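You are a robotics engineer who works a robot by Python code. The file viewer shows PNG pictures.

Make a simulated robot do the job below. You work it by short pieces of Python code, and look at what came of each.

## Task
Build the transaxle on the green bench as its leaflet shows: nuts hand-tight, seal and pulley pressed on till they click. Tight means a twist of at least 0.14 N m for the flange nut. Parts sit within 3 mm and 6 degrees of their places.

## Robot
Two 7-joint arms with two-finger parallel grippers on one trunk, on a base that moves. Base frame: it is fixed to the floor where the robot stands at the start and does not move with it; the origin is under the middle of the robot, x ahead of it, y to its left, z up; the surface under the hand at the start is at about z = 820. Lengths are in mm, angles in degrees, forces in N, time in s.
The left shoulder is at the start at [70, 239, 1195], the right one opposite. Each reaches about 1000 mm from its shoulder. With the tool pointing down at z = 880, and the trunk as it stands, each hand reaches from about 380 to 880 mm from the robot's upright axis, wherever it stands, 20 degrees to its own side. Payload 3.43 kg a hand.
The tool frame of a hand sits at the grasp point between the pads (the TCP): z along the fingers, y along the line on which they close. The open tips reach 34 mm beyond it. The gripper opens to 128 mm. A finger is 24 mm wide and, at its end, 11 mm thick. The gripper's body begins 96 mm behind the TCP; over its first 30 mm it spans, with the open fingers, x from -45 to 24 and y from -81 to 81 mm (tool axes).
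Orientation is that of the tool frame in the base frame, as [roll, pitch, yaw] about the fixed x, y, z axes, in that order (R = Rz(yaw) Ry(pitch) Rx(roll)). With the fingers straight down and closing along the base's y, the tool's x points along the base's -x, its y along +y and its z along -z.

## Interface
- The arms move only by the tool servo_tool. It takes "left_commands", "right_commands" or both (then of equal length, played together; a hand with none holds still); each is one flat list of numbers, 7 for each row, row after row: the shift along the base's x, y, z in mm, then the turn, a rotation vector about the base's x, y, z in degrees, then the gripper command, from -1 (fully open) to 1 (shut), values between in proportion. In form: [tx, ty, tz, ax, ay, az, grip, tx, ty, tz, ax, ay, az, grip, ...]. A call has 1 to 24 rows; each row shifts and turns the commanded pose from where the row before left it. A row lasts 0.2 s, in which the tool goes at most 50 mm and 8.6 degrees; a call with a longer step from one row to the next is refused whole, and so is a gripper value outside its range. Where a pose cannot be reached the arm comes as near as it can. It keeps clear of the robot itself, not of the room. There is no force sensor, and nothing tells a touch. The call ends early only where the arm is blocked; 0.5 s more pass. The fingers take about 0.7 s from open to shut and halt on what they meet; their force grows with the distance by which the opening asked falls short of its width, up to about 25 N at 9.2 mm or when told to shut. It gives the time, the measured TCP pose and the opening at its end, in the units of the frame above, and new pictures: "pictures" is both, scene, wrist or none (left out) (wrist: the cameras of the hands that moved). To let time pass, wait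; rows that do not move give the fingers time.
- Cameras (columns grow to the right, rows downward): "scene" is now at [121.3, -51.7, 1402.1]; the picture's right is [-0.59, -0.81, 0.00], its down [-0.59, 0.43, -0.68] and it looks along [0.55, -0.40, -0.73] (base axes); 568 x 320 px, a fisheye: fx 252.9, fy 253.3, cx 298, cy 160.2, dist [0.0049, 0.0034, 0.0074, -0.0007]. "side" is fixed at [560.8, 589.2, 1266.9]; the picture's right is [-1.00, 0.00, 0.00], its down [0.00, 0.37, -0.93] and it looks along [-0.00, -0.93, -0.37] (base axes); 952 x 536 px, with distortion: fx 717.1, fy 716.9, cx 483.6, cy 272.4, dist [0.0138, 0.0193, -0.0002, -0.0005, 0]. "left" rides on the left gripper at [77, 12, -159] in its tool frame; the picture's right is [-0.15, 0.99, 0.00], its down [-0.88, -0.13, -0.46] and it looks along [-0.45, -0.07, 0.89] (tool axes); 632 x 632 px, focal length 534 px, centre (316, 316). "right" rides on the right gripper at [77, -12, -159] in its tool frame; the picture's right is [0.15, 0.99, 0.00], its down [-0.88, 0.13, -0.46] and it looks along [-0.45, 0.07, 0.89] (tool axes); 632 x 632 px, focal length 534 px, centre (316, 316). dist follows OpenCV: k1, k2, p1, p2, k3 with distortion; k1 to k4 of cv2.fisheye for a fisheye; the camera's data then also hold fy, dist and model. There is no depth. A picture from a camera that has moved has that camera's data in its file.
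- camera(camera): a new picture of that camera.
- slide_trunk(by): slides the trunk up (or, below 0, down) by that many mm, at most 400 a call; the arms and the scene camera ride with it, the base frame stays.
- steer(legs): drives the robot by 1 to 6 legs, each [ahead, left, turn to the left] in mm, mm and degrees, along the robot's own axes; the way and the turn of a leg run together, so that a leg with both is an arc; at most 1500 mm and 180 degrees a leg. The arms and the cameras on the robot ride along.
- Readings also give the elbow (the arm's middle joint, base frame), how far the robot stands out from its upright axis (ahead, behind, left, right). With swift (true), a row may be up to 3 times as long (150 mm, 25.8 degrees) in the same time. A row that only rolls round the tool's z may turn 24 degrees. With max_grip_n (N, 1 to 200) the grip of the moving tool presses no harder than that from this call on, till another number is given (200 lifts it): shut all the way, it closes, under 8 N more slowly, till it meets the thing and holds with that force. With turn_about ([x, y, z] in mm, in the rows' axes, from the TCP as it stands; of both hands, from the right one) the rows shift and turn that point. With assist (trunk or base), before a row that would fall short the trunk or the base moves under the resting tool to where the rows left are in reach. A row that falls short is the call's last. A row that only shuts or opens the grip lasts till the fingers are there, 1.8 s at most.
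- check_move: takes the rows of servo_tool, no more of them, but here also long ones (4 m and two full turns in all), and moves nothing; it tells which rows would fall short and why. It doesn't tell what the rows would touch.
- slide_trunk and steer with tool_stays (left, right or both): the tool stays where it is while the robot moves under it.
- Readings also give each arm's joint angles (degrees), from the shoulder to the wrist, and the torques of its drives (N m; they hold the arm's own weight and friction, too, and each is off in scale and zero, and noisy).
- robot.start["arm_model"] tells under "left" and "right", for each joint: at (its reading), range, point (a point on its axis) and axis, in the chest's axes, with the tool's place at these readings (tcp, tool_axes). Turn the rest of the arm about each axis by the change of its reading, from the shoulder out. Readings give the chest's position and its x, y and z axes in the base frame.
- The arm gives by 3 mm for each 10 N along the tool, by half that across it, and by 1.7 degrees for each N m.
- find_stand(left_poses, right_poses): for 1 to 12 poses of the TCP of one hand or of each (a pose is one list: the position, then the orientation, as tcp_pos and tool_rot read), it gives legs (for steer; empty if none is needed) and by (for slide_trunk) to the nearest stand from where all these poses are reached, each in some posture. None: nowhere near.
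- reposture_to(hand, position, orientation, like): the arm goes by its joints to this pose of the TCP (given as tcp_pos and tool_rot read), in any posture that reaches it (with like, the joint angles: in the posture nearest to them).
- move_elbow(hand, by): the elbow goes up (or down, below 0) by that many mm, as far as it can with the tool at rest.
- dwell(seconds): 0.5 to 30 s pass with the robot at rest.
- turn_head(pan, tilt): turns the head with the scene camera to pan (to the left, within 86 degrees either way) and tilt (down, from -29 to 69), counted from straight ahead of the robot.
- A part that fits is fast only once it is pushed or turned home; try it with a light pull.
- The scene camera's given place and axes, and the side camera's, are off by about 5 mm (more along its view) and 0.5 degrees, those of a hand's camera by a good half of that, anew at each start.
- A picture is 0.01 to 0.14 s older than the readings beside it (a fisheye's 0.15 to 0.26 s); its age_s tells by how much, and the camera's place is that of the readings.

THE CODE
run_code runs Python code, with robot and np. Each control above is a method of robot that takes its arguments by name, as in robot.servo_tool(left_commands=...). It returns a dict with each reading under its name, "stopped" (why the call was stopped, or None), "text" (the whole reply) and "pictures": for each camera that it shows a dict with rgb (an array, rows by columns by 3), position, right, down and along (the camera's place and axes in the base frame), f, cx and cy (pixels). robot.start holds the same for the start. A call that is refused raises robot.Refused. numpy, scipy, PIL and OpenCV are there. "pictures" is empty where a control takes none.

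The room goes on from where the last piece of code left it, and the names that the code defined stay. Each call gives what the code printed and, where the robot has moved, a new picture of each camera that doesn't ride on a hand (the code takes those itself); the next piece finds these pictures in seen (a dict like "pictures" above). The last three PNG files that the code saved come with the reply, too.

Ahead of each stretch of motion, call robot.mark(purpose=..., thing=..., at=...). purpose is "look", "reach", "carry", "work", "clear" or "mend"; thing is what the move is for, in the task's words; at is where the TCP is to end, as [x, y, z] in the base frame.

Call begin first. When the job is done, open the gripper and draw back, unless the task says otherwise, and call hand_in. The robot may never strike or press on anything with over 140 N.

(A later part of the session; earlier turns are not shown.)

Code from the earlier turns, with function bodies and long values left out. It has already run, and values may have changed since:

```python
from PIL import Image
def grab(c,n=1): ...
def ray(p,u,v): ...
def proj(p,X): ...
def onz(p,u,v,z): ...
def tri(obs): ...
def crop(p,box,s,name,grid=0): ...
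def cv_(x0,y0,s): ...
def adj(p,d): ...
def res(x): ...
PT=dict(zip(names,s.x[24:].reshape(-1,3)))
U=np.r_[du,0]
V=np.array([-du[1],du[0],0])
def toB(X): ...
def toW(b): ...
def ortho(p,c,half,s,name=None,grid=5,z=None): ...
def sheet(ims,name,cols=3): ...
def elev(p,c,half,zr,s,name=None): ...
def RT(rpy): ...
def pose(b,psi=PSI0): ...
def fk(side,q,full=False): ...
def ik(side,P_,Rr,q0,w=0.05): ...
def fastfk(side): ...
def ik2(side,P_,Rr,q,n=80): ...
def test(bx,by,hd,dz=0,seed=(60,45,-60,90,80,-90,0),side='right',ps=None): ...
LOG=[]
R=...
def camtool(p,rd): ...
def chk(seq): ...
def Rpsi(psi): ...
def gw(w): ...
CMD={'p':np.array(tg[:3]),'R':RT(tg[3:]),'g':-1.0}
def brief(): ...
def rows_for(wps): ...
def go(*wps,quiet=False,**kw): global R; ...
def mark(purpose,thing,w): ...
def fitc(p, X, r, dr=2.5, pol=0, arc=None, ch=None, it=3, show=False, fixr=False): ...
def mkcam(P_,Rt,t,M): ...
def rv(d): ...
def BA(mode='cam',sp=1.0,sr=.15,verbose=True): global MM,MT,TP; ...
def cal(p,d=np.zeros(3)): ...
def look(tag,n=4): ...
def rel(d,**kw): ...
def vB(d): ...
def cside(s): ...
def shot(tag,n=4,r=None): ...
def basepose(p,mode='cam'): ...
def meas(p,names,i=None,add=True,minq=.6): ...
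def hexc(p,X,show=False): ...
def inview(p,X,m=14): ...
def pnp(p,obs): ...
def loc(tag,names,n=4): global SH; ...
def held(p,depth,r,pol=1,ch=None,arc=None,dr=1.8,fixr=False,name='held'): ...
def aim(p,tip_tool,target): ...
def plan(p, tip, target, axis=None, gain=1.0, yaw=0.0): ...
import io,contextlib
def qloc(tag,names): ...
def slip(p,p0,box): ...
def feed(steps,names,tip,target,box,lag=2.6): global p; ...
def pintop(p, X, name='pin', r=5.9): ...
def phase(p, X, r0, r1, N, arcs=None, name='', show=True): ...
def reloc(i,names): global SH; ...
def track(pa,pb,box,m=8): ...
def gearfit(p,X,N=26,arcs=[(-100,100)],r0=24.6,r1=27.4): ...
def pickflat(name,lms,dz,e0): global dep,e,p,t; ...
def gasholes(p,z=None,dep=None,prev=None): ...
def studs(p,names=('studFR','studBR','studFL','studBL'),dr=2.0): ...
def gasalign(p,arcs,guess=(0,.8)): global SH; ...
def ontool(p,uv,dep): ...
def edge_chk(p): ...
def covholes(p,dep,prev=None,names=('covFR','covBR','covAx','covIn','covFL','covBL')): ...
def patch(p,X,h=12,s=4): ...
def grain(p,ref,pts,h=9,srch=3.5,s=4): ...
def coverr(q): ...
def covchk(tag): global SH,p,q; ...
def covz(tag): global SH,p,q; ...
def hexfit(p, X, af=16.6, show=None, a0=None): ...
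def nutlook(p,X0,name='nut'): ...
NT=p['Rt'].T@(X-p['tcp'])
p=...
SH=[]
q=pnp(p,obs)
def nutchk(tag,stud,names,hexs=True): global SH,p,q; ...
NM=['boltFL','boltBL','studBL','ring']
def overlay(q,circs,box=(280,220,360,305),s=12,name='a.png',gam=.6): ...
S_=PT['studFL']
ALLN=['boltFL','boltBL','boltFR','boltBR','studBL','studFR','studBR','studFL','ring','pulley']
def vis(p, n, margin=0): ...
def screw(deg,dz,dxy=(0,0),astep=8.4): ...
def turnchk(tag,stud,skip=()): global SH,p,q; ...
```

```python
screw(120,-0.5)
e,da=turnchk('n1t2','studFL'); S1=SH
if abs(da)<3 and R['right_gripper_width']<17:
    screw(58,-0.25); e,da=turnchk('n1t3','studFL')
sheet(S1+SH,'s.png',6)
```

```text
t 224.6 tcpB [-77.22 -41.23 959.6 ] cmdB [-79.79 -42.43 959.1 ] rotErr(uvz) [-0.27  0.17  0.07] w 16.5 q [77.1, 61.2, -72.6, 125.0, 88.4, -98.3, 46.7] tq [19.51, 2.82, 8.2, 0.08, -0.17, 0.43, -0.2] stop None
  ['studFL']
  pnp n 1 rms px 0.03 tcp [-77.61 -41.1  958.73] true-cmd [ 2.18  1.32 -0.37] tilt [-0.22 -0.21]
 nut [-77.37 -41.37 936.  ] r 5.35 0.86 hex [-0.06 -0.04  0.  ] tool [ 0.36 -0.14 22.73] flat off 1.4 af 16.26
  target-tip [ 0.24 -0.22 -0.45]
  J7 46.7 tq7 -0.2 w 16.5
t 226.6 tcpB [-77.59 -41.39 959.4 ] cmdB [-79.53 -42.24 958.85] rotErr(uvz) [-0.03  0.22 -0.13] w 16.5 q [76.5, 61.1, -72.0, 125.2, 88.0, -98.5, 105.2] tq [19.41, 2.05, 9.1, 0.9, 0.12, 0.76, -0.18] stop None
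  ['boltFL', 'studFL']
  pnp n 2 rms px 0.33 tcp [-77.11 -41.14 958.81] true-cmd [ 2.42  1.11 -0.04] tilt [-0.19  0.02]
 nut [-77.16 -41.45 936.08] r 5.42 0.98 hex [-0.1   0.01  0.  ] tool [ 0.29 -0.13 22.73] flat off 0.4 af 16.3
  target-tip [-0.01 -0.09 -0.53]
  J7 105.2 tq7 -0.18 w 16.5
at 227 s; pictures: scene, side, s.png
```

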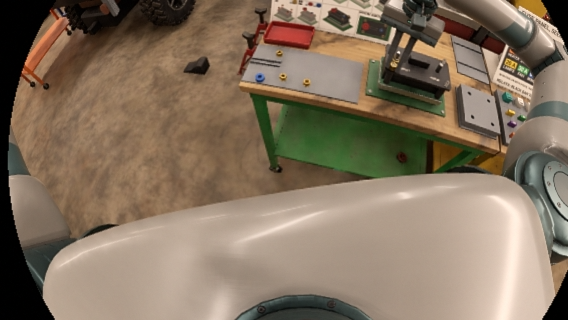

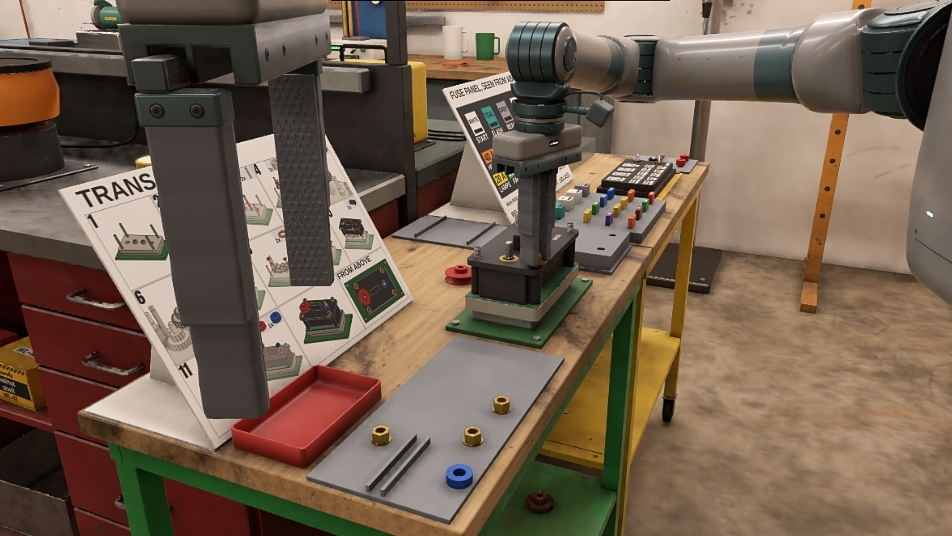

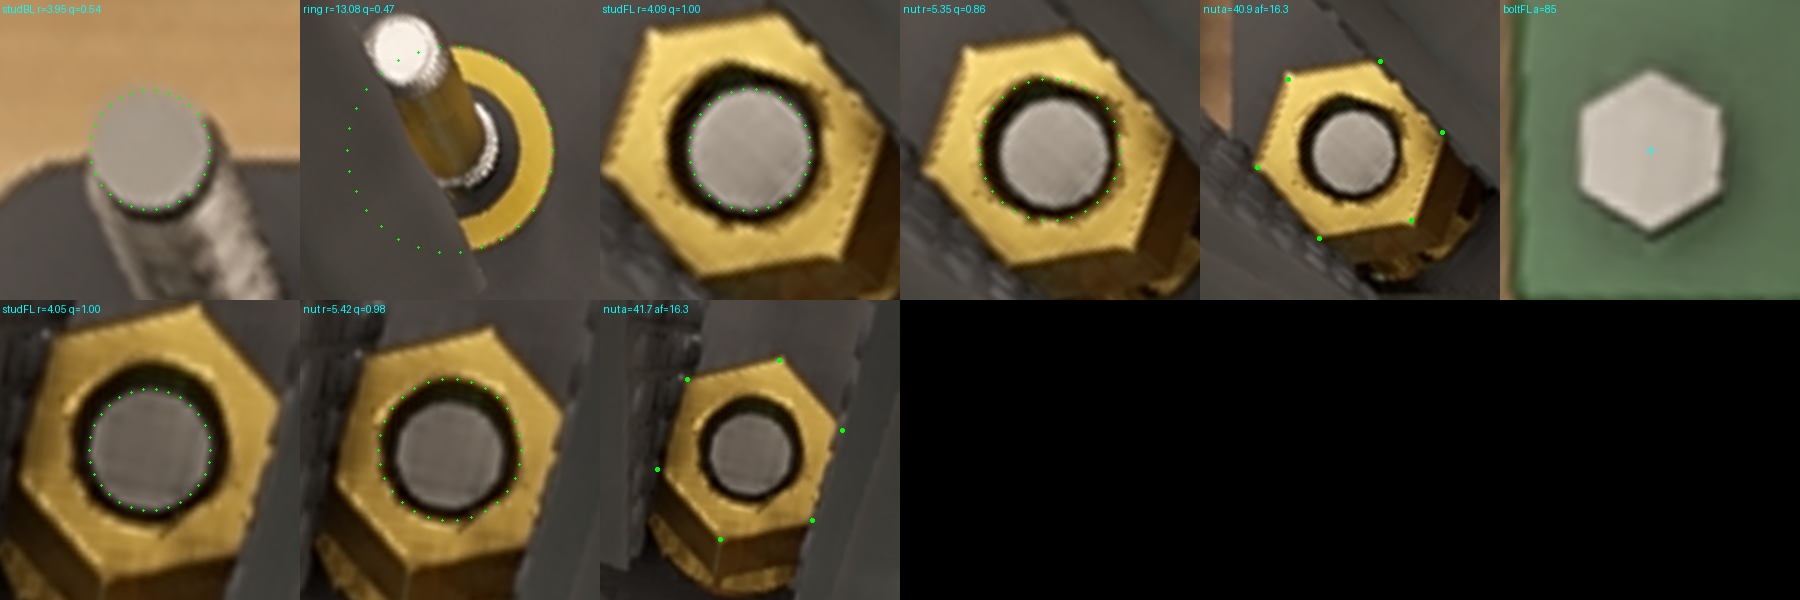

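```python
screw(32,-0.5); e,da=turnchk('n1t4','studFL'); S1=SH
if abs(da)<3 and R['right_gripper_width']<17:
    screw(31,-0.3); e,da=turnchk('n1t5','studFL')
sheet(S1+SH,'s.png',6)
```

```text
t 227.9 tcpB [-77.47 -40.68 960.1 ] cmdB [-79.35 -42.28 958.35] rotErr(uvz) [0.08 0.06 0.07] w 16.5 q [76.6, 61.0, -72.3, 125.2, 87.8, -98.4, 137.2] tq [19.06, 1.47, 8.45, 0.07, 0.13, 0.82, -0.09] stop None
  ['boltFL', 'boltBL', 'boltFR', 'studFL']
  pnp n 4 rms px 0.28 tcp [-77.02 -41.38 959.16] true-cmd [2.33 0.89 0.81] tilt [0.01 0.13]
 nut [-77.19 -41.64 936.43] r 5.45 0.96 hex [-0.06  0.1   0.  ] tool [ 0.33 -0.13 22.73] flat off 0.3 af 16.49
  target-tip [-0.    0.08 -0.88]
  J7 137.2 tq7 -0.09 w 16.5
t 229.3 tcpB [-77.59 -40.41 960.  ] cmdB [-79.22 -42.39 958.05] rotErr(uvz) [-0.08 -0.11 -0.33] w 16.5 q [75.7, 60.8, -71.3, 125.0, 87.7, -99.0, 168.1] tq [18.1, 3.15, 7.56, 0.5, 0.01, 0.34, -0.17] stop None
  ['boltFL', 'boltBL', 'studBL', 'studFL']
  pnp n 4 rms px 0.26 tcp [-77.25 -41.32 959.52] true-cmd [1.96 1.07 1.47] tilt [ 0.2  -0.09]
 nut [-77.53 -41.48 936.79] r 5.48 0.91 hex [0.  0.1 0. ] tool [ 0.37 -0.07 22.73] flat off 0.3 af 16.45
  target-tip [ 0.29 -0.02 -1.24]
  J7 168.1 tq7 -0.17 w 16.5
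at 229 s; pictures: scene, side, s.png
```

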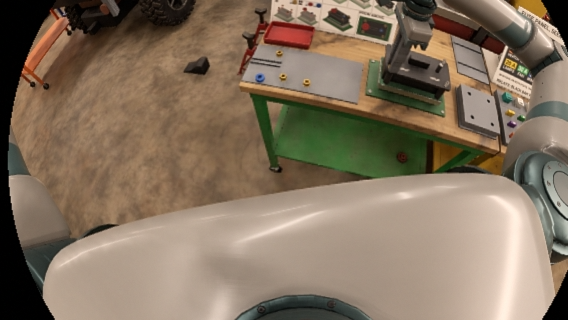

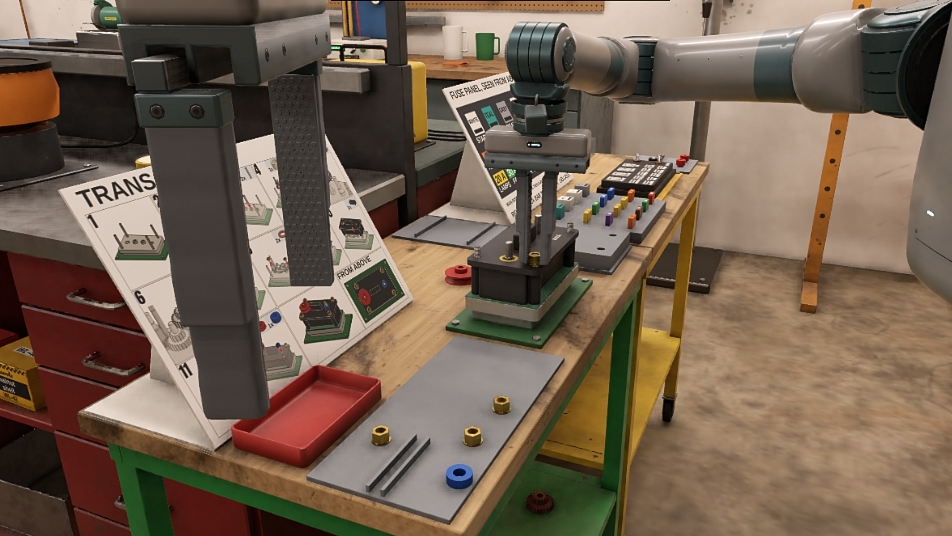

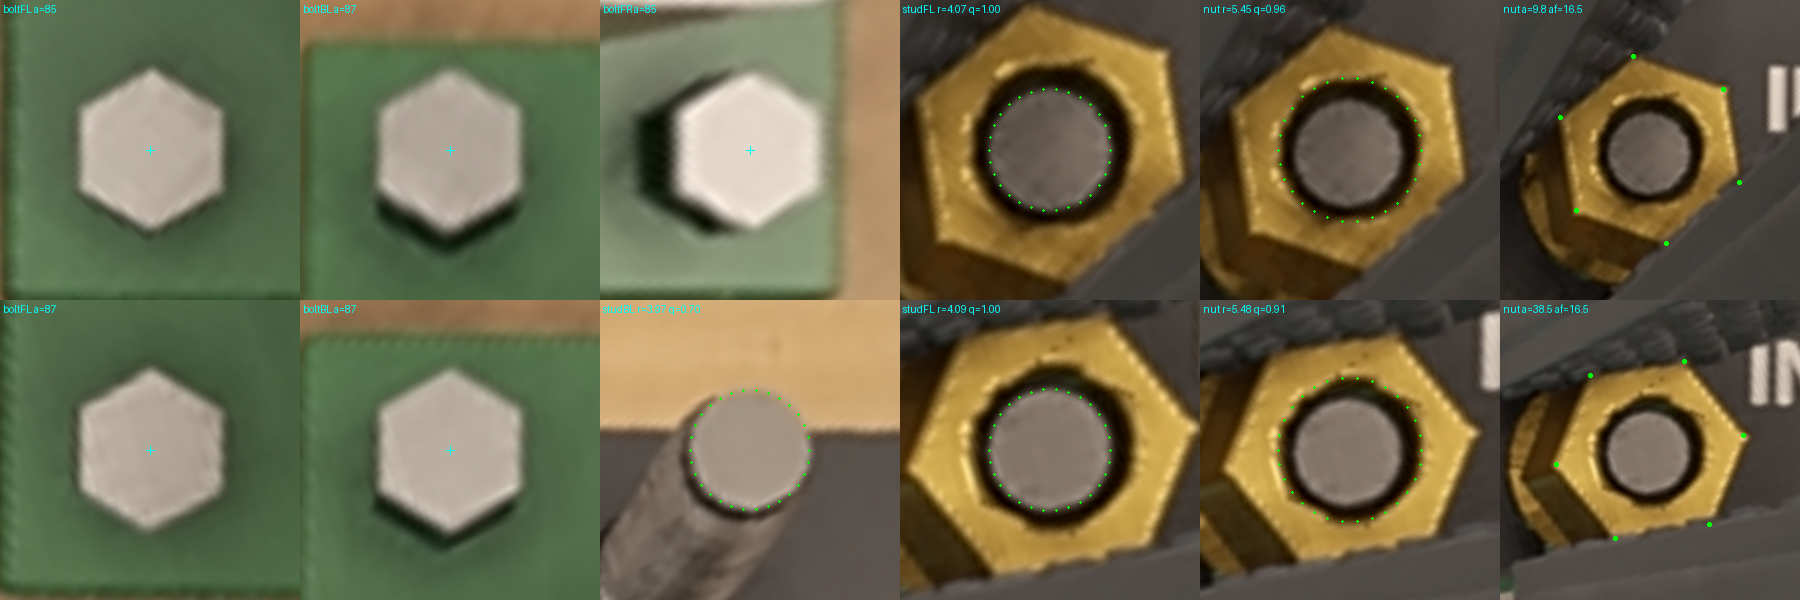

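```python
def rewind(deg,dz):
    go(rel([0,0,dz],g=gw(27),n=1),dict(n=1),dict(turn=deg,astep=23.5),dict(n=1),quiet=True)
rewind(300,2.3); brief()
p=look('n1re'); SH=[]
with contextlib.redirect_stdout(io.StringIO()): obs=meas(p,['boltFL','boltBL','studBL','ring','studFL'],add=False)
q=pnp(p,obs); X,da=nutlook(q,PT['studFL']+[0,0,1.1])
sheet(SH,'s.png',7)
cs=cside(grab('side',4)); crop(cs,(505,235,565,285),16,'c.png',0)
```

```text
t 232.8 tcpB [-78.02 -41.91 960.7 ] cmdB [-79.22 -42.39 960.35] rotErr(uvz) [ 0.12 -0.16 -0.03] w 27.4 q [79.3, 61.2, -75.2, 125.0, 88.6, -97.5, -131.7] tq [19.85, 2.69, 8.17, 0.35, 0.07, 0.25, -0.16] stop None
  pnp n 4 rms px 0.22 tcp [-77.08 -41.46 960.61] true-cmd [2.14 0.93 0.26] tilt [0.23 0.01]
 nut [-77.26 -41.25 936.65] r 5.43 0.83 hex [0.07 0.14 0.  ] tool [ 0.34 -0.09 23.96] flat off 0.3 af 16.65
at 233 s; pictures: scene, side, c.png
```

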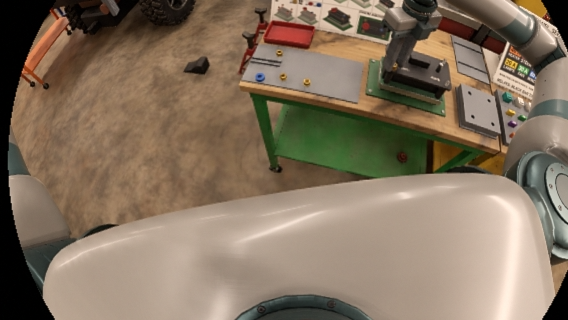

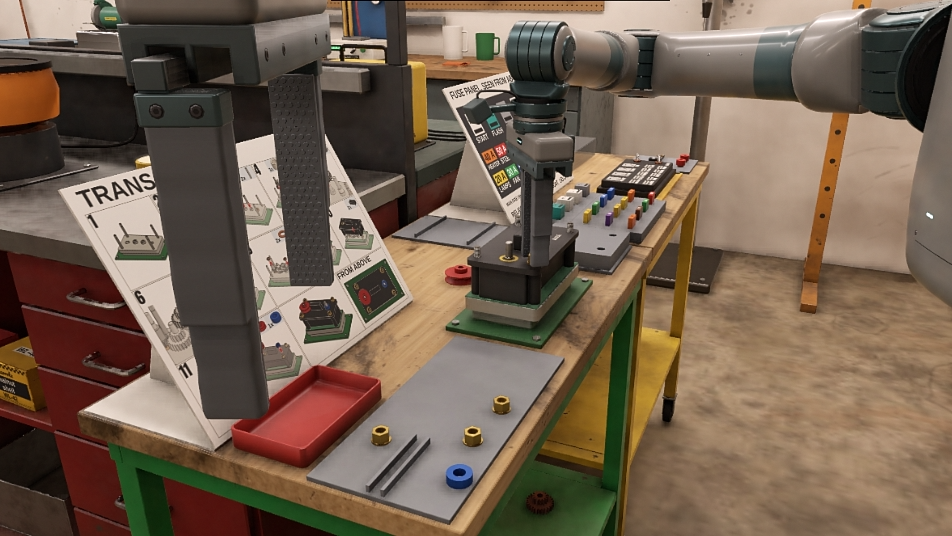

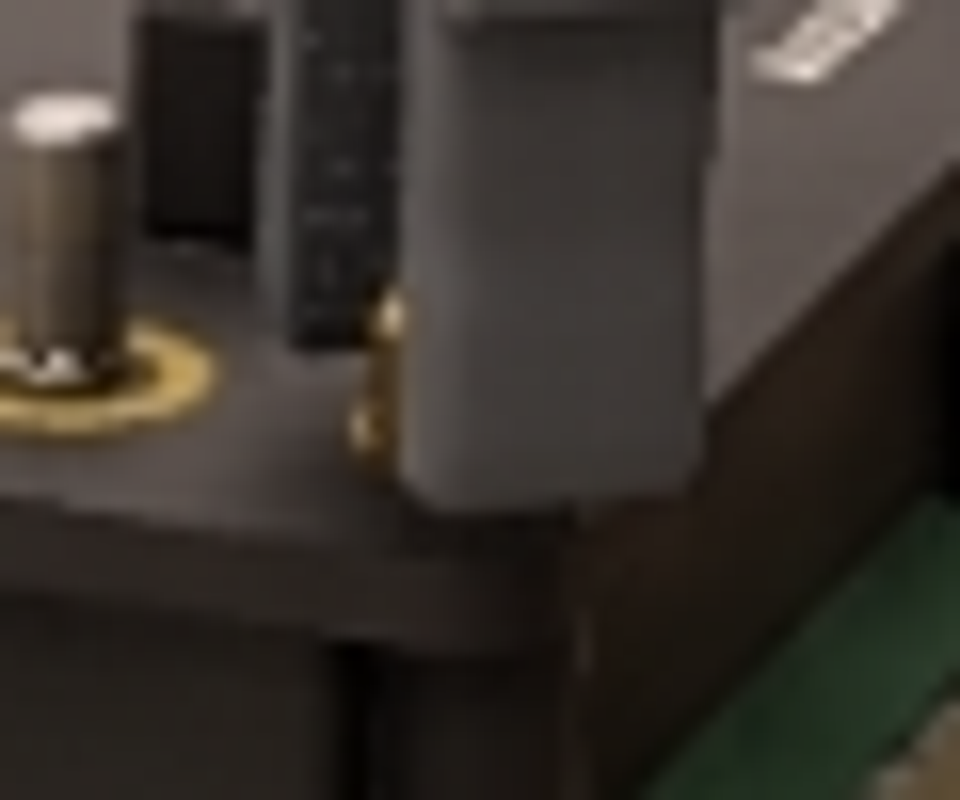

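```python
go(rel([0,0,-1.1],g=1,n=1),dict(n=3),quiet=True); brief()
TOT=331
screw(130,-0.9); TOT+=130; e,da=turnchk('n1t6','studFL'); SS=SH[-2:]
while abs(da)<2.5 and R['right_gripper_width']<16.9 and R['right_joint angles'][6]<140 and abs(R['right_joint torques'][6]+.17)<.2:
    screw(42,-0.17); TOT+=42; print('TOT',TOT); e,da=turnchk('n1t7','studFL'); SS+=SH[-2:]
sheet(SS,'s.png',6)
```

```text
t 233.7 tcpB [-78.15 -41.86 960.4 ] cmdB [-79.22 -42.39 959.25] rotErr(uvz) [ 0.05 -0.22 -0.03] w 16.2 q [79.3, 61.1, -75.2, 124.9, 88.6, -97.5, -131.7] tq [19.43, 0.79, 7.52, 0.74, 0.19, 0.7, -0.19] stop None
t 237.6 tcpB [-76.93 -41.65 960.4 ] cmdB [-79.82 -42.37 958.35] rotErr(uvz) [ 0.1  -0.2   0.17] w 16.2 q [76.5, 61.0, -72.3, 125.0, 87.8, -98.6, -2.2] tq [18.99, 0.33, 7.92, 1.53, 0.19, 1.43, -0.22] stop None
  ['studBL', 'ring', 'studFL']
  pnp n 3 rms px 0.12 tcp [-77.21 -41.63 959.6 ] true-cmd [2.61 0.74 1.25] tilt [0.1  0.06]
 nut [-76.53 -41.16 936.88] r 5.46 0.82 hex [-0.03 -0.28  0.  ] tool [ 0.63 -0.46 22.73] flat off 0.0 af 16.09
  target-tip [-0.3  -0.07 -1.33]
  J7 -2.2 tq7 -0.22 w 16.2
t 239.2 tcpB [-77.13 -41.96 960.2 ] cmdB [-79.83 -42.13 958.18] rotErr(uvz) [-0.21 -0.22  0.27] w 16.2 q [76.3, 60.9, -72.2, 125.0, 87.8, -98.6, 39.7] tq [16.85, 0.22, 6.75, 1.01, 0.16, 1.39, -0.27] stop None
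TOT 503
  ['studFL']
  pnp n 1 rms px 0.02 tcp [-77.45 -41.52 959.07] true-cmd [2.37 0.61 0.89] tilt [ 0.13 -0.12]
 nut [-76.83 -41.68 936.35] r 5.33 0.86 hex [-0.11 -0.14  0.  ] tool [ 0.5  -0.31 22.73] flat off 0.1 af 16.15
  target-tip [-0.08  0.12 -0.8 ]
  J7 39.7 tq7 -0.27 w 16.2
t 240.7 tcpB [-78.03 -42.13 960.5 ] cmdB [-79.67 -41.95 958.01] rotErr(uvz) [-0.1  -0.01  0.07] w 16.2 q [76.8, 61.0, -72.6, 125.0, 88.0, -98.4, 82.0] tq [18.25, 0.36, 7.63, 0.44, 0.25, 0.97, -0.14] stop None
TOT 545
  ['boltFL', 'studFL']
  pnp n 2 rms px 0.29 tcp [-77.29 -41.67 959.36] true-cmd [2.38 0.28 1.35] tilt [ 0.01 -0.04]
 nut [-77.01 -42.21 936.64] r 5.37 0.98 hex [-0.11  0.04  0.  ] tool [ 0.54 -0.24 22.73] flat off 0.3 af 16.21
  target-tip [-0.03  0.42 -1.09]
  J7 82.0 tq7 -0.14 w 16.2
t 242.2 tcpB [-78.33 -41.94 960.3 ] cmdB [-79.43 -41.92 957.84] rotErr(uvz) [-0.06 -0.08  0.27] w 16.2 q [75.7, 60.8, -71.2, 124.9, 87.8, -99.0, 123.7] tq [18.92, 1.75, 8.24, -0.06, -0.44, 0.91, -0.11] stop None
TOT 587
  ['boltFL', 'boltBL', 'boltFR', 'studFL']
  pnp n 4 rms px 0.29 tcp [-77.31 -41.49 958.95] true-cmd [2.13 0.43 1.11] tilt [ 0.07 -0.04]
 nut [-77.41 -42.1  936.23] r 5.43 1.0 hex [-0.07  0.17  0.  ] tool [ 0.55 -0.26 22.73] flat off 0.7 af 16.37
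  target-tip [ 0.19  0.28 -0.68]
  J7 123.7 tq7 -0.11 w 16.2
t 243.7 tcpB [-76.97 -41.56 960.4 ] cmdB [-79.24 -42.05 957.67] rotErr(uvz) [-0.04  0.2   0.07] w 16.2 q [75.2, 60.9, -70.8, 125.1, 87.5, -98.9, 165.8] tq [17.74, 3.24, 6.95, 1.06, 0.45, 0.18, -0.14] stop None
TOT 629
  ['boltFL', 'boltBL', 'studBL', 'studFL']
  pnp n 4 rms px 0.25 tcp [-77.25 -41.47 959.25] true-cmd [1.98 0.58 1.58] tilt [-0.07 -0.04]
 nut [-77.8  -41.74 936.52] r 5.45 0.96 hex [-0.02  0.15  0.  ] tool [ 0.55 -0.15 22.73] flat off 0.6 af 16.38
  target-tip [ 0.39  0.12 -0.97]
  J7 165.8 tq7 -0.14 w 16.2
at 244 s; pictures: scene, side, s.png
```

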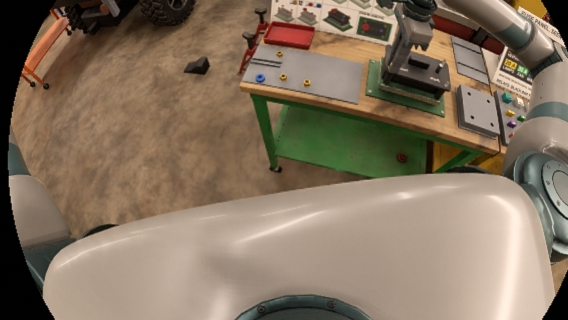

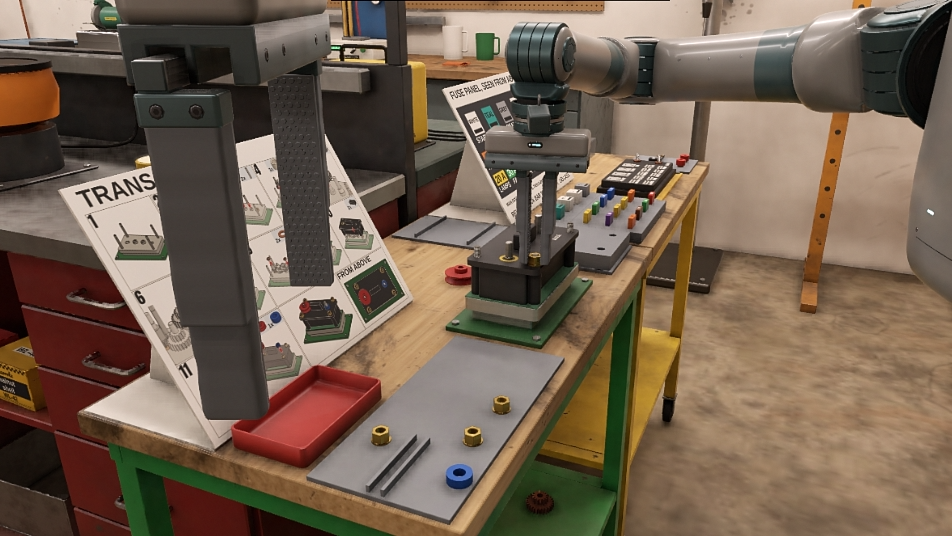

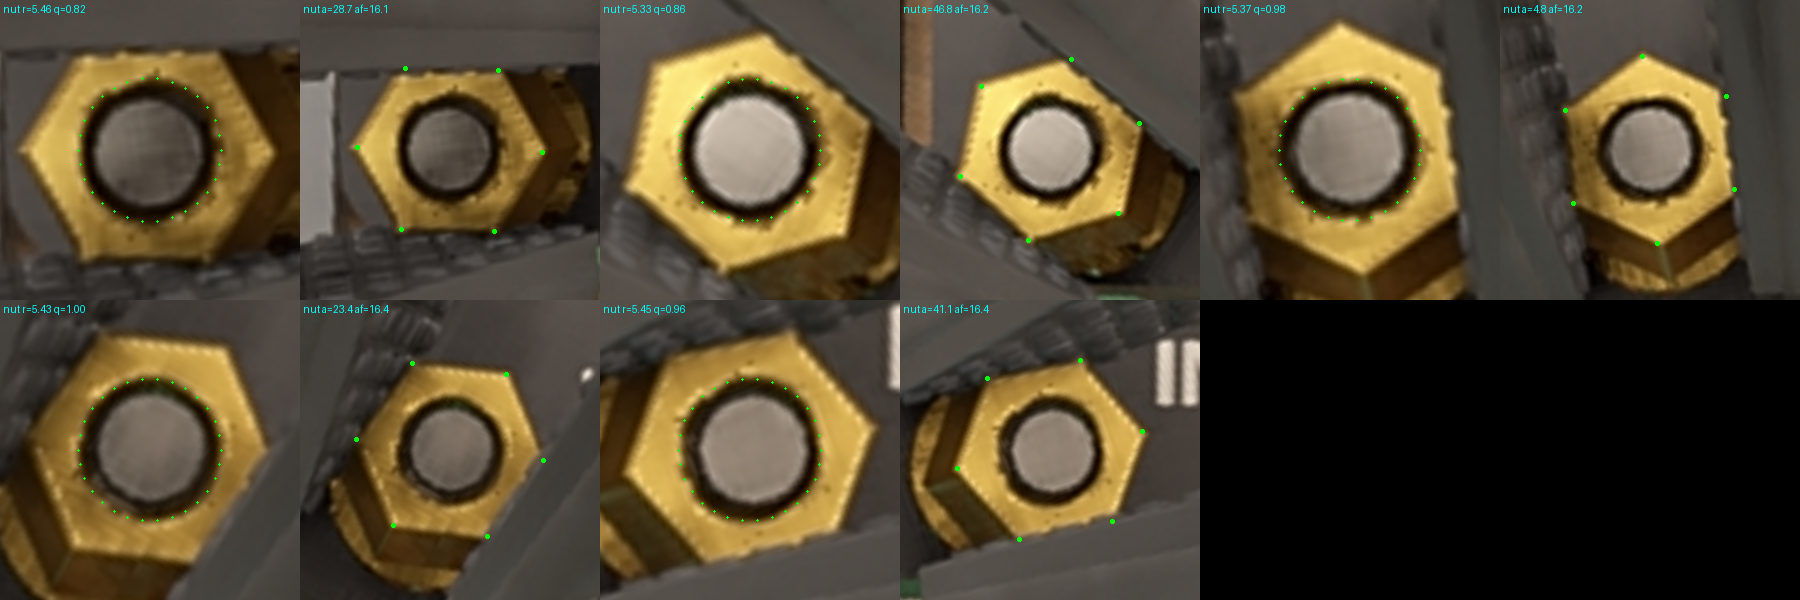

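```python
print(LOG[-1].keys())
tags=[s.get('tag') for s in LOG]; print(tags[-22:])
SH=[]
for i in range(len(LOG)-14,len(LOG)):
    s=cal(LOG[i])
    Xs,rs,qs=fitc(s,s['tcp']+s['Rt']@np.array([.5,-.15,23.5]),4.05,1.0,-1)
    C,a,af=hexfit(s,Xs); Xb,rb,qb=fitc(s,Xs,5.4,.9,1)
    ts=s['Rt'].T@(Xs-s['tcp']); th=s['Rt'].T@(C-s['tcp']); tb=s['Rt'].T@(Xb-s['tcp'])
    print(i,tags[i],'stud',ts[:2],round(rs,2),'hex',th[:2],'bore',tb[:2],'dz hex',round((ts[0]-th[0])/.42,2),'dz bore',round((ts[0]-tb[0])/.42,2))
cs=cside(grab('side',6)); elev(cs,PT['studFL'],22,(912,945),24,'c.png')
```

```text
dict_keys(['position', 'right', 'down', 'along', 'f', 'cx', 'cy', 'age_s', 'rgb', 'tag', 'rd', 'cmd', 'cmdR'])
['nut1hov', 'nut1down', 'nut1grip', 'nut1over', 'n1a', 'n1b', 'n1c', 'n1c', 'n1c', 'n1d', 'n1e', 'n1t1', 'n1t2', 'n1t3', 'n1t4', 'n1t5', 'n1re', 'n1t6', 'n1t7', 'n1t7', 'n1t7', 'n1t7']
138 n1c stud [ 1.38 -0.89] 3.77 hex [0.01 0.1 ] bore [ 0.1  -0.05] dz hex 3.25 dz bore 3.04
139 n1d stud [ 0.81 -0.25] 3.99 hex [0.07 0.07] bore [ 0.12 -0.04] dz hex 1.75 dz bore 1.63
140 n1e stud [ 0.81 -0.25] 3.99 hex [0.06 0.08] bore [ 0.13 -0.04] dz hex 1.79 dz bore 1.63
141 n1t1 stud [ 0.69 -0.22] 4.04 hex [0.32 0.09] bore [ 0.24 -0.14] dz hex 0.88 dz bore 1.05
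142 n1t2 stud [ 0.46 -0.16] 4.07 hex [ 0.05 -0.03] bore [ 0.03 -0.09] dz hex 0.99 dz bore 1.02
143 n1t3 stud [ 0.38 -0.17] 4.04 hex [-0.02  0.03] bore [-0.03 -0.08] dz hex 0.94 dz bore 0.96
144 n1t4 stud [ 0.29 -0.18] 4.05 hex [0.   0.04] bore [ 0.01 -0.07] dz hex 0.68 dz bore 0.66
145 n1t5 stud [ 0.24 -0.17] 4.07 hex [0.03 0.08] bore [ 0.05 -0.02] dz hex 0.49 dz bore 0.46
146 n1re stud [ 0.62 -0.22] 4.01 hex [0.62 0.02] bore [ 0.51 -0.12] dz hex 0.02 dz bore 0.27
147 n1t6 stud [ 0.22 -0.17] 4.06 hex [ 0.29 -0.12] bore [ 0.33 -0.4 ] dz hex -0.16 dz bore -0.24
148 n1t7 stud [ 0.16 -0.17] 4.09 hex [ 0.19 -0.08] bore [ 0.17 -0.26] dz hex -0.07 dz bore -0.02
149 n1t7 stud [ 0.08 -0.18] 4.08 hex [ 0.16 -0.08] bore [ 0.22 -0.18] dz hex -0.2 dz bore -0.33
150 n1t7 stud [-0.   -0.16] 4.02 hex [ 0.15 -0.05] bore [ 0.23 -0.2 ] dz hex -0.36 dz bore -0.55
151 n1t7 stud [-0.06 -0.13] 4.06 hex [0.23 0.06] bore [ 0.23 -0.1 ] dz hex -0.69 dz bore -0.7
at 244 s; pictures: c.png
```

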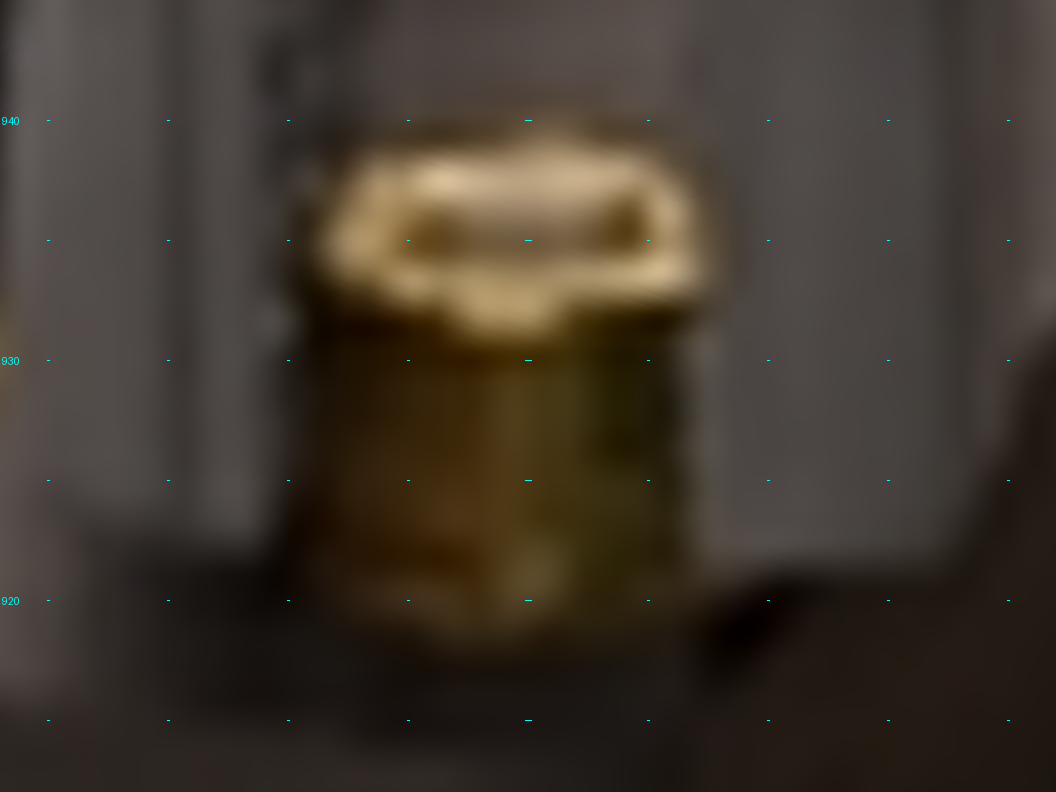

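```python
rewind(300,1.6); brief()
p=look('n1re2'); SH=[]
with contextlib.redirect_stdout(io.StringIO()): obs=meas(p,['boltFL','boltBL','studBL','ring','studFL'],add=False)
q=pnp(p,obs); X,da=nutlook(q,PT['studFL']+[0,0,-.5])
def nutdz(s):
    Xs,rs,qs=fitc(s,s['tcp']+s['Rt']@np.array([.3,-.15,23.5]),4.05,1.0,-1); Xb,rb,qb=fitc(s,Xs,5.4,.9,1)
    return round(float((s['Rt'].T@(Xs-Xb))[0]/.42),2)
go(rel([0,0,-0.5],g=1,n=1),dict(n=3),quiet=True); brief(); W0=R['right_gripper_width']; SS=[]
for k in range(5):
    screw(25,-0.1); TOT+=25; print('TOT',TOT); e,da=turnchk('n1t8','studFL'); SS+=SH[-1:]; print('  dz',nutdz(p))
    if abs(da)>2.5 or R['right_gripper_width']>W0+.4 or abs(R['right_joint torques'][6]+.17)>.2: break
sheet(SS,'s.png',6)
```

```text
t 247.3 tcpB [-78.44 -43.19 959.4 ] cmdB [-79.24 -42.05 959.27] rotErr(uvz) [-0.1  -0.35 -0.03] w 27.2 q [78.6, 61.1, -74.7, 125.2, 88.3, -97.6, -133.6] tq [19.97, 2.16, 8.47, 0.95, 0.05, 0.28, -0.13] stop None
  pnp n 4 rms px 0.15 tcp [-77.9  -42.72 959.42] true-cmd [ 1.34 -0.67  0.15] tilt [ 0.37 -0.13]
 nut [-77.24 -41.28 935.05] r 5.46 0.92 hex [0.09 0.09 0.  ] tool [ 0.81  1.35 24.37] flat off 0.4 af 16.7
t 248.5 tcpB [-78.08 -43.03 959.5 ] cmdB [-79.24 -42.05 958.77] rotErr(uvz) [-0.1  -0.35 -0.03] w 16.2 q [78.6, 61.2, -74.6, 125.1, 88.3, -97.7, -133.8] tq [18.9, 1.55, 7.98, 1.17, 0.46, 0.74, -0.22] stop None
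t 249.7 tcpB [-78.02 -42.9  959.4 ] cmdB [-79.33 -42.17 958.67] rotErr(uvz) [-0.04 -0.22  0.27] w 16.2 q [77.9, 61.2, -73.8, 125.1, 88.3, -97.9, -109.1] tq [17.48, 2.26, 6.8, 1.99, 0.49, 0.14, -0.16] stop None
TOT 654
  ['boltFL', 'studBL', 'ring', 'studFL']
  pnp n 4 rms px 0.15 tcp [-76.93 -41.94 959.36] true-cmd [2.4  0.22 0.69] tilt [ 0.24 -0.14]
 nut [-77.44 -40.55 936.63] r 5.47 0.86 hex [0.16 0.17 0.  ] tool [ 1.56 -0.19 22.72] flat off 0.2 af 16.16
  target-tip [-0.12  0.19 -1.08]
  J7 -109.1 tq7 -0.16 w 16.2
  dz -1.38
t 250.8 tcpB [-78.12 -42.94 959.2 ] cmdB [-79.45 -42.23 958.57] rotErr(uvz) [-0.13 -0.18  0.27] w 16.2 q [77.5, 61.1, -73.9, 125.0, 87.9, -97.7, -84.1] tq [19.44, 2.01, 7.69, 1.85, 0.81, 0.67, -0.04] stop None
TOT 679
  ['boltFL', 'ring', 'studFL']
  pnp n 3 rms px 0.26 tcp [-77.13 -42.2  958.73] true-cmd [2.32 0.03 0.16] tilt [ 0.2  -0.23]
 nut [-77.01 -40.74 936.  ] r 5.43 0.78 hex [0.14 0.07 0.  ] tool [ 1.54 -0.21 22.72] flat off 0.2 af 16.23
  target-tip [-0.03  0.41 -0.45]
  J7 -84.1 tq7 -0.04 w 16.2
  dz -1.39
t 251.9 tcpB [-78.06 -42.8  959.1 ] cmdB [-79.6  -42.24 958.47] rotErr(uvz) [-0.11 -0.16  0.07] w 16.2 q [76.9, 61.0, -73.1, 124.9, 87.8, -98.0, -59.2] tq [18.85, 1.3, 7.83, 1.26, 0.36, 0.63, -0.11] stop None
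TOT 704
  ['studBL', 'ring', 'studFL']
  pnp n 3 rms px 0.2 tcp [-77.55 -41.91 959.16] true-cmd [2.05 0.33 0.69] tilt [ 0.12 -0.23]
 nut [-76.84 -40.53 936.43] r 5.46 0.82 hex [ 0.17 -0.03  0.  ] tool [ 1.59 -0.29 22.72] flat off 0.6 af 16.1
  target-tip [ 0.28  0.12 -0.88]
  J7 -59.2 tq7 -0.11 w 16.2
  dz -1.57
t 253.0 tcpB [-78.02 -42.9  959.  ] cmdB [-79.73 -42.18 958.37] rotErr(uvz) [-0.07 -0.27  0.37] w 16.2 q [76.2, 60.9, -72.3, 125.0, 87.6, -98.4, -34.3] tq [20.53, 0.61, 8.78, 0.5, 0.17, 0.91, -0.17] stop None
TOT 729
  ['studBL', 'ring', 'studFL']
  pnp n 3 rms px 0.15 tcp [-77.69 -41.81 959.13] true-cmd [2.04 0.37 0.76] tilt [ 0.18 -0.12]
 nut [-76.49 -40.75 936.41] r 5.44 0.73 hex [ 0.18 -0.12  0.  ] tool [ 1.53 -0.37 22.73] flat off 1.0 af 16.09
  target-tip [ 0.26  0.03 -0.86]
  J7 -34.3 tq7 -0.17 w 16.2
  dz -1.49
t 254.1 tcpB [-77.55 -41.49 960.  ] cmdB [-79.83 -42.07 958.27] rotErr(uvz) [-0.19 -0.12  0.27] w 16.2 q [76.8, 61.0, -73.0, 125.0, 87.8, -98.1, -9.3] tq [19.53, 1.37, 8.43, 0.54, 0.16, 0.58, -0.17] stop None
TOT 754
  ['studBL', 'ring', 'studFL']
  pnp n 3 rms px 0.17 tcp [-77.77 -41.57 959.12] true-cmd [2.05 0.5  0.85] tilt [ 0.04 -0.19]
 nut [-76.23 -41.09 936.39] r 5.53 0.71 hex [-0.09 -0.21  0.  ] tool [ 1.57 -0.4  22.73] flat off -0.9 af 16.06
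  target-tip [ 0.3  -0.08 -0.84]
  J7 -9.3 tq7 -0.17 w 16.2
  dz -1.67
at 254 s; pictures: scene, side, s.png
```

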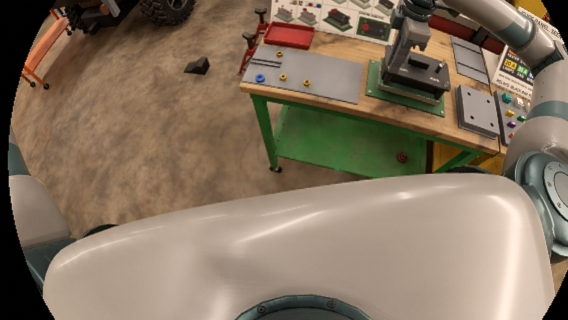

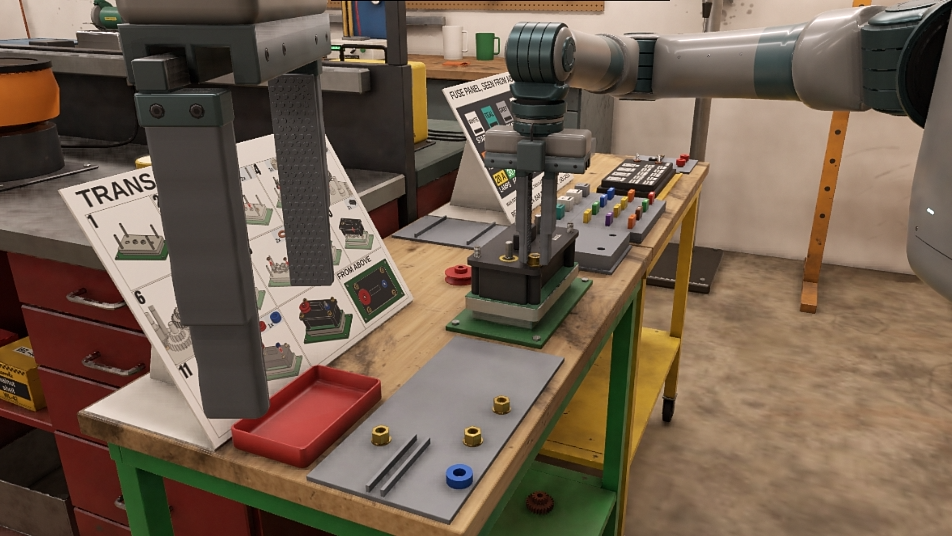

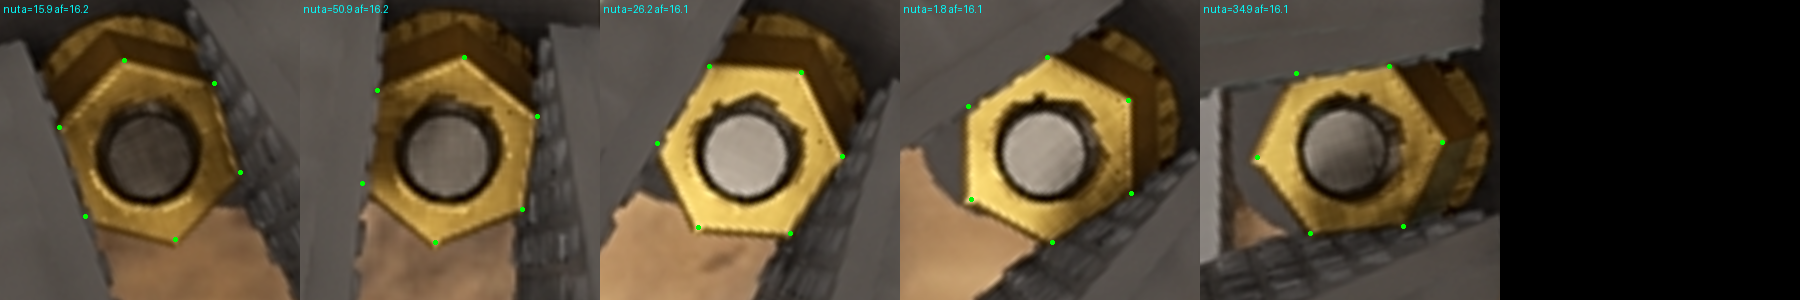

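```python
NT=np.array([.75,-.25,24.7]); SS=[]
for k in range(5):
    screw(35,-0.15); TOT+=35; print('TOT',TOT); e,da=turnchk('n1t9','studFL'); SS+=SH[-1:]; print('  dz',nutdz(p))
    if abs(da)>2.5 or R['right_gripper_width']>W0+.4 or abs(R['right_joint torques'][6]+.17)>.2: break
sheet(SS,'s.png',6)
```

```text
t 255.5 tcpB [-77.46 -41.45 959.9 ] cmdB [-79.88 -41.6  958.12] rotErr(uvz) [-0.17  0.1   0.17] w 16.2 q [75.9, 61.0, -71.9, 124.9, 87.6, -98.5, 25.7] tq [20.31, 1.01, 8.94, 0.24, 0.11, 0.86, -0.05] stop None
TOT 789
  ['studBL', 'ring', 'studFL']
  pnp n 3 rms px 0.12 tcp [-77.7  -41.25 958.93] true-cmd [2.18 0.35 0.81] tilt [-0.15 -0.14]
 nut [-77.   -41.39 934.23] r 5.6 0.76 hex [-0.25 -0.17  0.  ] tool [ 0.7  -0.32 24.7 ] flat off 0.1 af 16.19
  target-tip [-0.18 -0.09  1.32]
  J7 25.7 tq7 -0.05 w 16.2
  dz -1.61
t 257.1 tcpB [-77.5  -41.35 959.7 ] cmdB [-79.65 -41.18 957.97] rotErr(uvz) [-0.31 -0.04  0.17] w 16.2 q [76.9, 61.0, -72.6, 124.8, 88.2, -98.4, 60.7] tq [20.39, 2.3, 9.78, 0.6, -0.64, 1.04, -0.22] stop None
TOT 824
  ['boltFL', 'studFL']
  pnp n 2 rms px 0.23 tcp [-77.53 -41.06 958.91] true-cmd [2.13 0.12 0.94] tilt [ 0.02 -0.28]
 nut [-77.09 -41.63 934.22] r 5.49 0.88 hex [-0.06 -0.1   0.  ] tool [ 0.6  -0.19 24.7 ] flat off -0.0 af 16.32
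  target-tip [-0.2   0.19  1.33]
  J7 60.7 tq7 -0.22 w 16.2
  dz -1.39
t 258.6 tcpB [-77.5  -41.35 959.6 ] cmdB [-79.23 -40.97 957.82] rotErr(uvz) [-0.21 -0.07  0.07] w 16.2 q [75.9, 61.0, -71.5, 124.8, 88.0, -98.8, 95.6] tq [20.47, 3.75, 8.76, -0.23, -0.75, 0.49, -0.04] stop None
TOT 859
  ['boltFL', 'studFL']
  pnp n 2 rms px 0.3 tcp [-77.25 -40.97 958.75] true-cmd [1.98 0.   0.93] tilt [ 0.04 -0.18]
 nut [-77.21 -41.65 934.05] r 5.47 0.98 hex [-0.12  0.06  0.  ] tool [ 0.59 -0.12 24.7 ] flat off 0.3 af 16.35
  target-tip [-0.06  0.28  1.5 ]
  J7 95.6 tq7 -0.04 w 16.2
  dz -1.51
t 260.1 tcpB [-77.5  -41.35 959.5 ] cmdB [-78.76 -41.04 957.67] rotErr(uvz) [-0.21 -0.07  0.27] w 16.2 q [75.1, 60.8, -71.1, 124.8, 87.4, -98.9, 130.5] tq [20.17, 3.58, 8.13, -0.5, -0.62, 0.64, 0.03] stop None
TOT 894
  ['boltFL', 'boltBL', 'boltFR', 'studFL']
  pnp n 4 rms px 0.24 tcp [-76.81 -40.94 958.29] true-cmd [1.95 0.1  0.62] tilt [ 0.12 -0.17]
 nut [-77.04 -41.57 933.59] r 5.51 0.98 hex [-0.08  0.14  0.  ] tool [ 0.6  -0.18 24.7 ] flat off 0.9 af 16.53
  target-tip [-0.07  0.17  1.96]
  J7 130.5 tq7 0.03 w 16.2
  dz -1.75
t 261.7 tcpB [-78.09 -42.49 960.  ] cmdB [-78.41 -41.37 957.52] rotErr(uvz) [-0.21  0.06 -0.03] w 16.2 q [76.6, 61.2, -72.2, 124.9, 88.2, -98.4, 165.7] tq [19.78, 3.99, 8.48, -0.41, -0.38, -0.29, -0.18] stop None
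TOT 929
  ['boltFL', 'boltBL', 'studBL', 'studFL']
  pnp n 4 rms px 0.21 tcp [-76.73 -41.29 958.71] true-cmd [1.68 0.08 1.19] tilt [ 0.03 -0.21]
 nut [-77.3  -41.56 934.01] r 5.51 0.99 hex [-0.05  0.13  0.  ] tool [ 0.61 -0.07 24.7 ] flat off 0.1 af 16.51
  target-tip [0.24 0.21 1.54]
  J7 165.7 tq7 -0.18 w 16.2
  dz -1.84
at 262 s; pictures: scene, side, s.png
```

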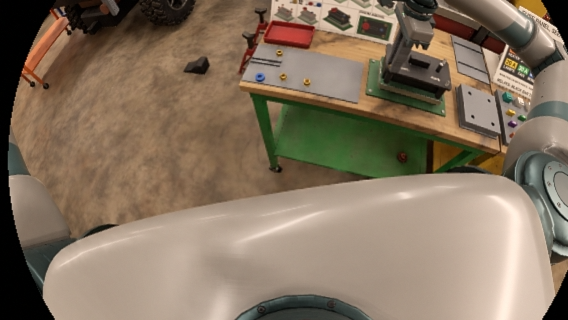

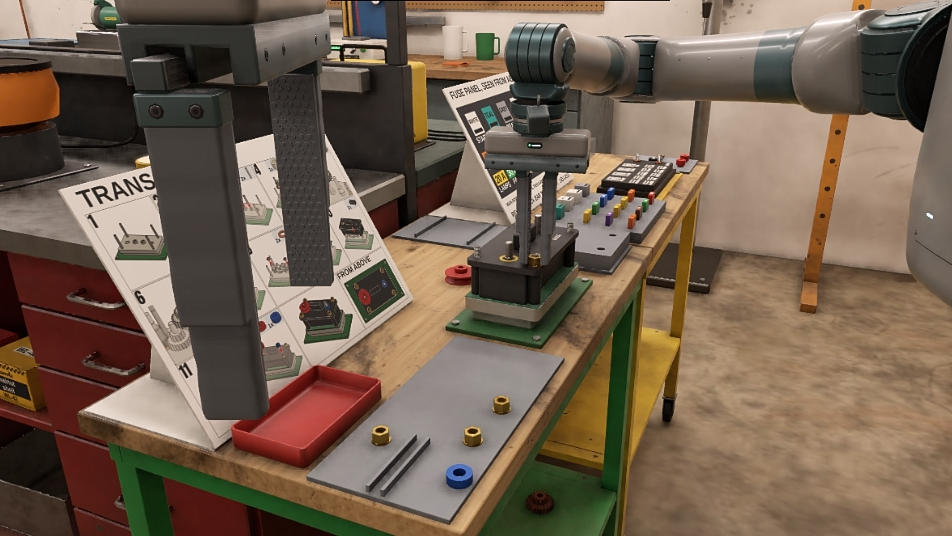

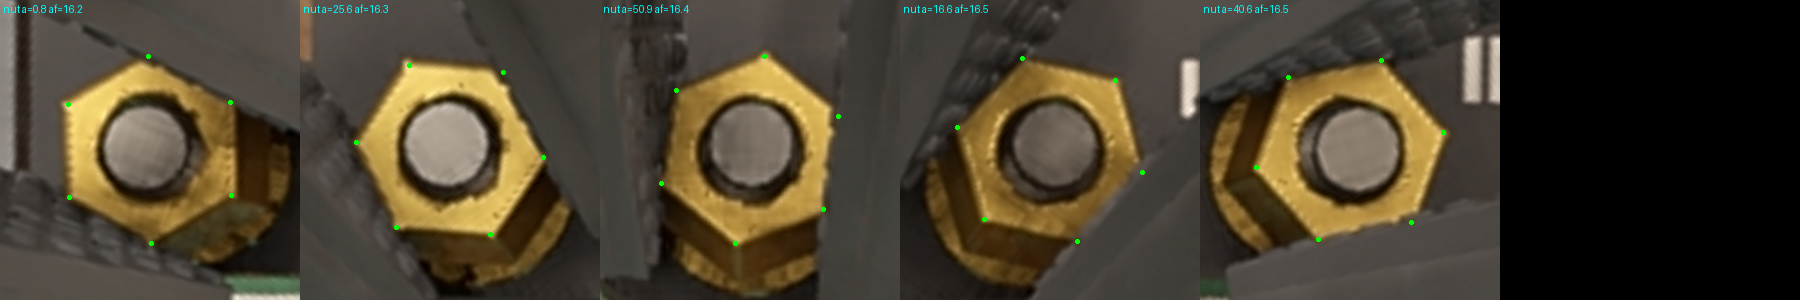

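```python
cs=cside(grab('side',8)); elev(cs,PT['nut3'],18,(817,846),26,'a.png'); elev(cs,PT['studFL'],18,(911,940),26,'b.png')
s=cal(LOG[[x['tag'] for x in LOG].index('nut1down')])
X,rr,qq=fitc(s,PT['nut1'],5.4,2,1)
cam=s['position']; SH=[]
for dz in [10,11,12,13]:
    Xf,rf,qf=fitc(s,X-[0,0,dz],10.5,1.5,-1,ch=(1,0,-1),arc=[(110,215)],show=str(dz)); print(dz,vB(Xf-X),rf,qf)
# mat height from two views of its corner
print(toB(PT['matFR']))
sheet(SH,'s.png',4)
```

```text
10 [ -0.48   0.07 -10.  ] 10.398279210539117 (0.009035477258770186, 1.0)
11 [ -0.09  -0.01 -11.  ] 10.449703376903244 (0.011432969361850454, 1.0)
12 [  0.27  -0.08 -12.  ] 10.473237490326037 (0.028924313041605032, 1.0)
13 [  0.68  -0.16 -13.  ] 10.544419450654742 (0.01020788685479701, 1.0)
[-141.9  -107.7   824.71]
at 262 s; pictures: a.png, b.png, s.png
```

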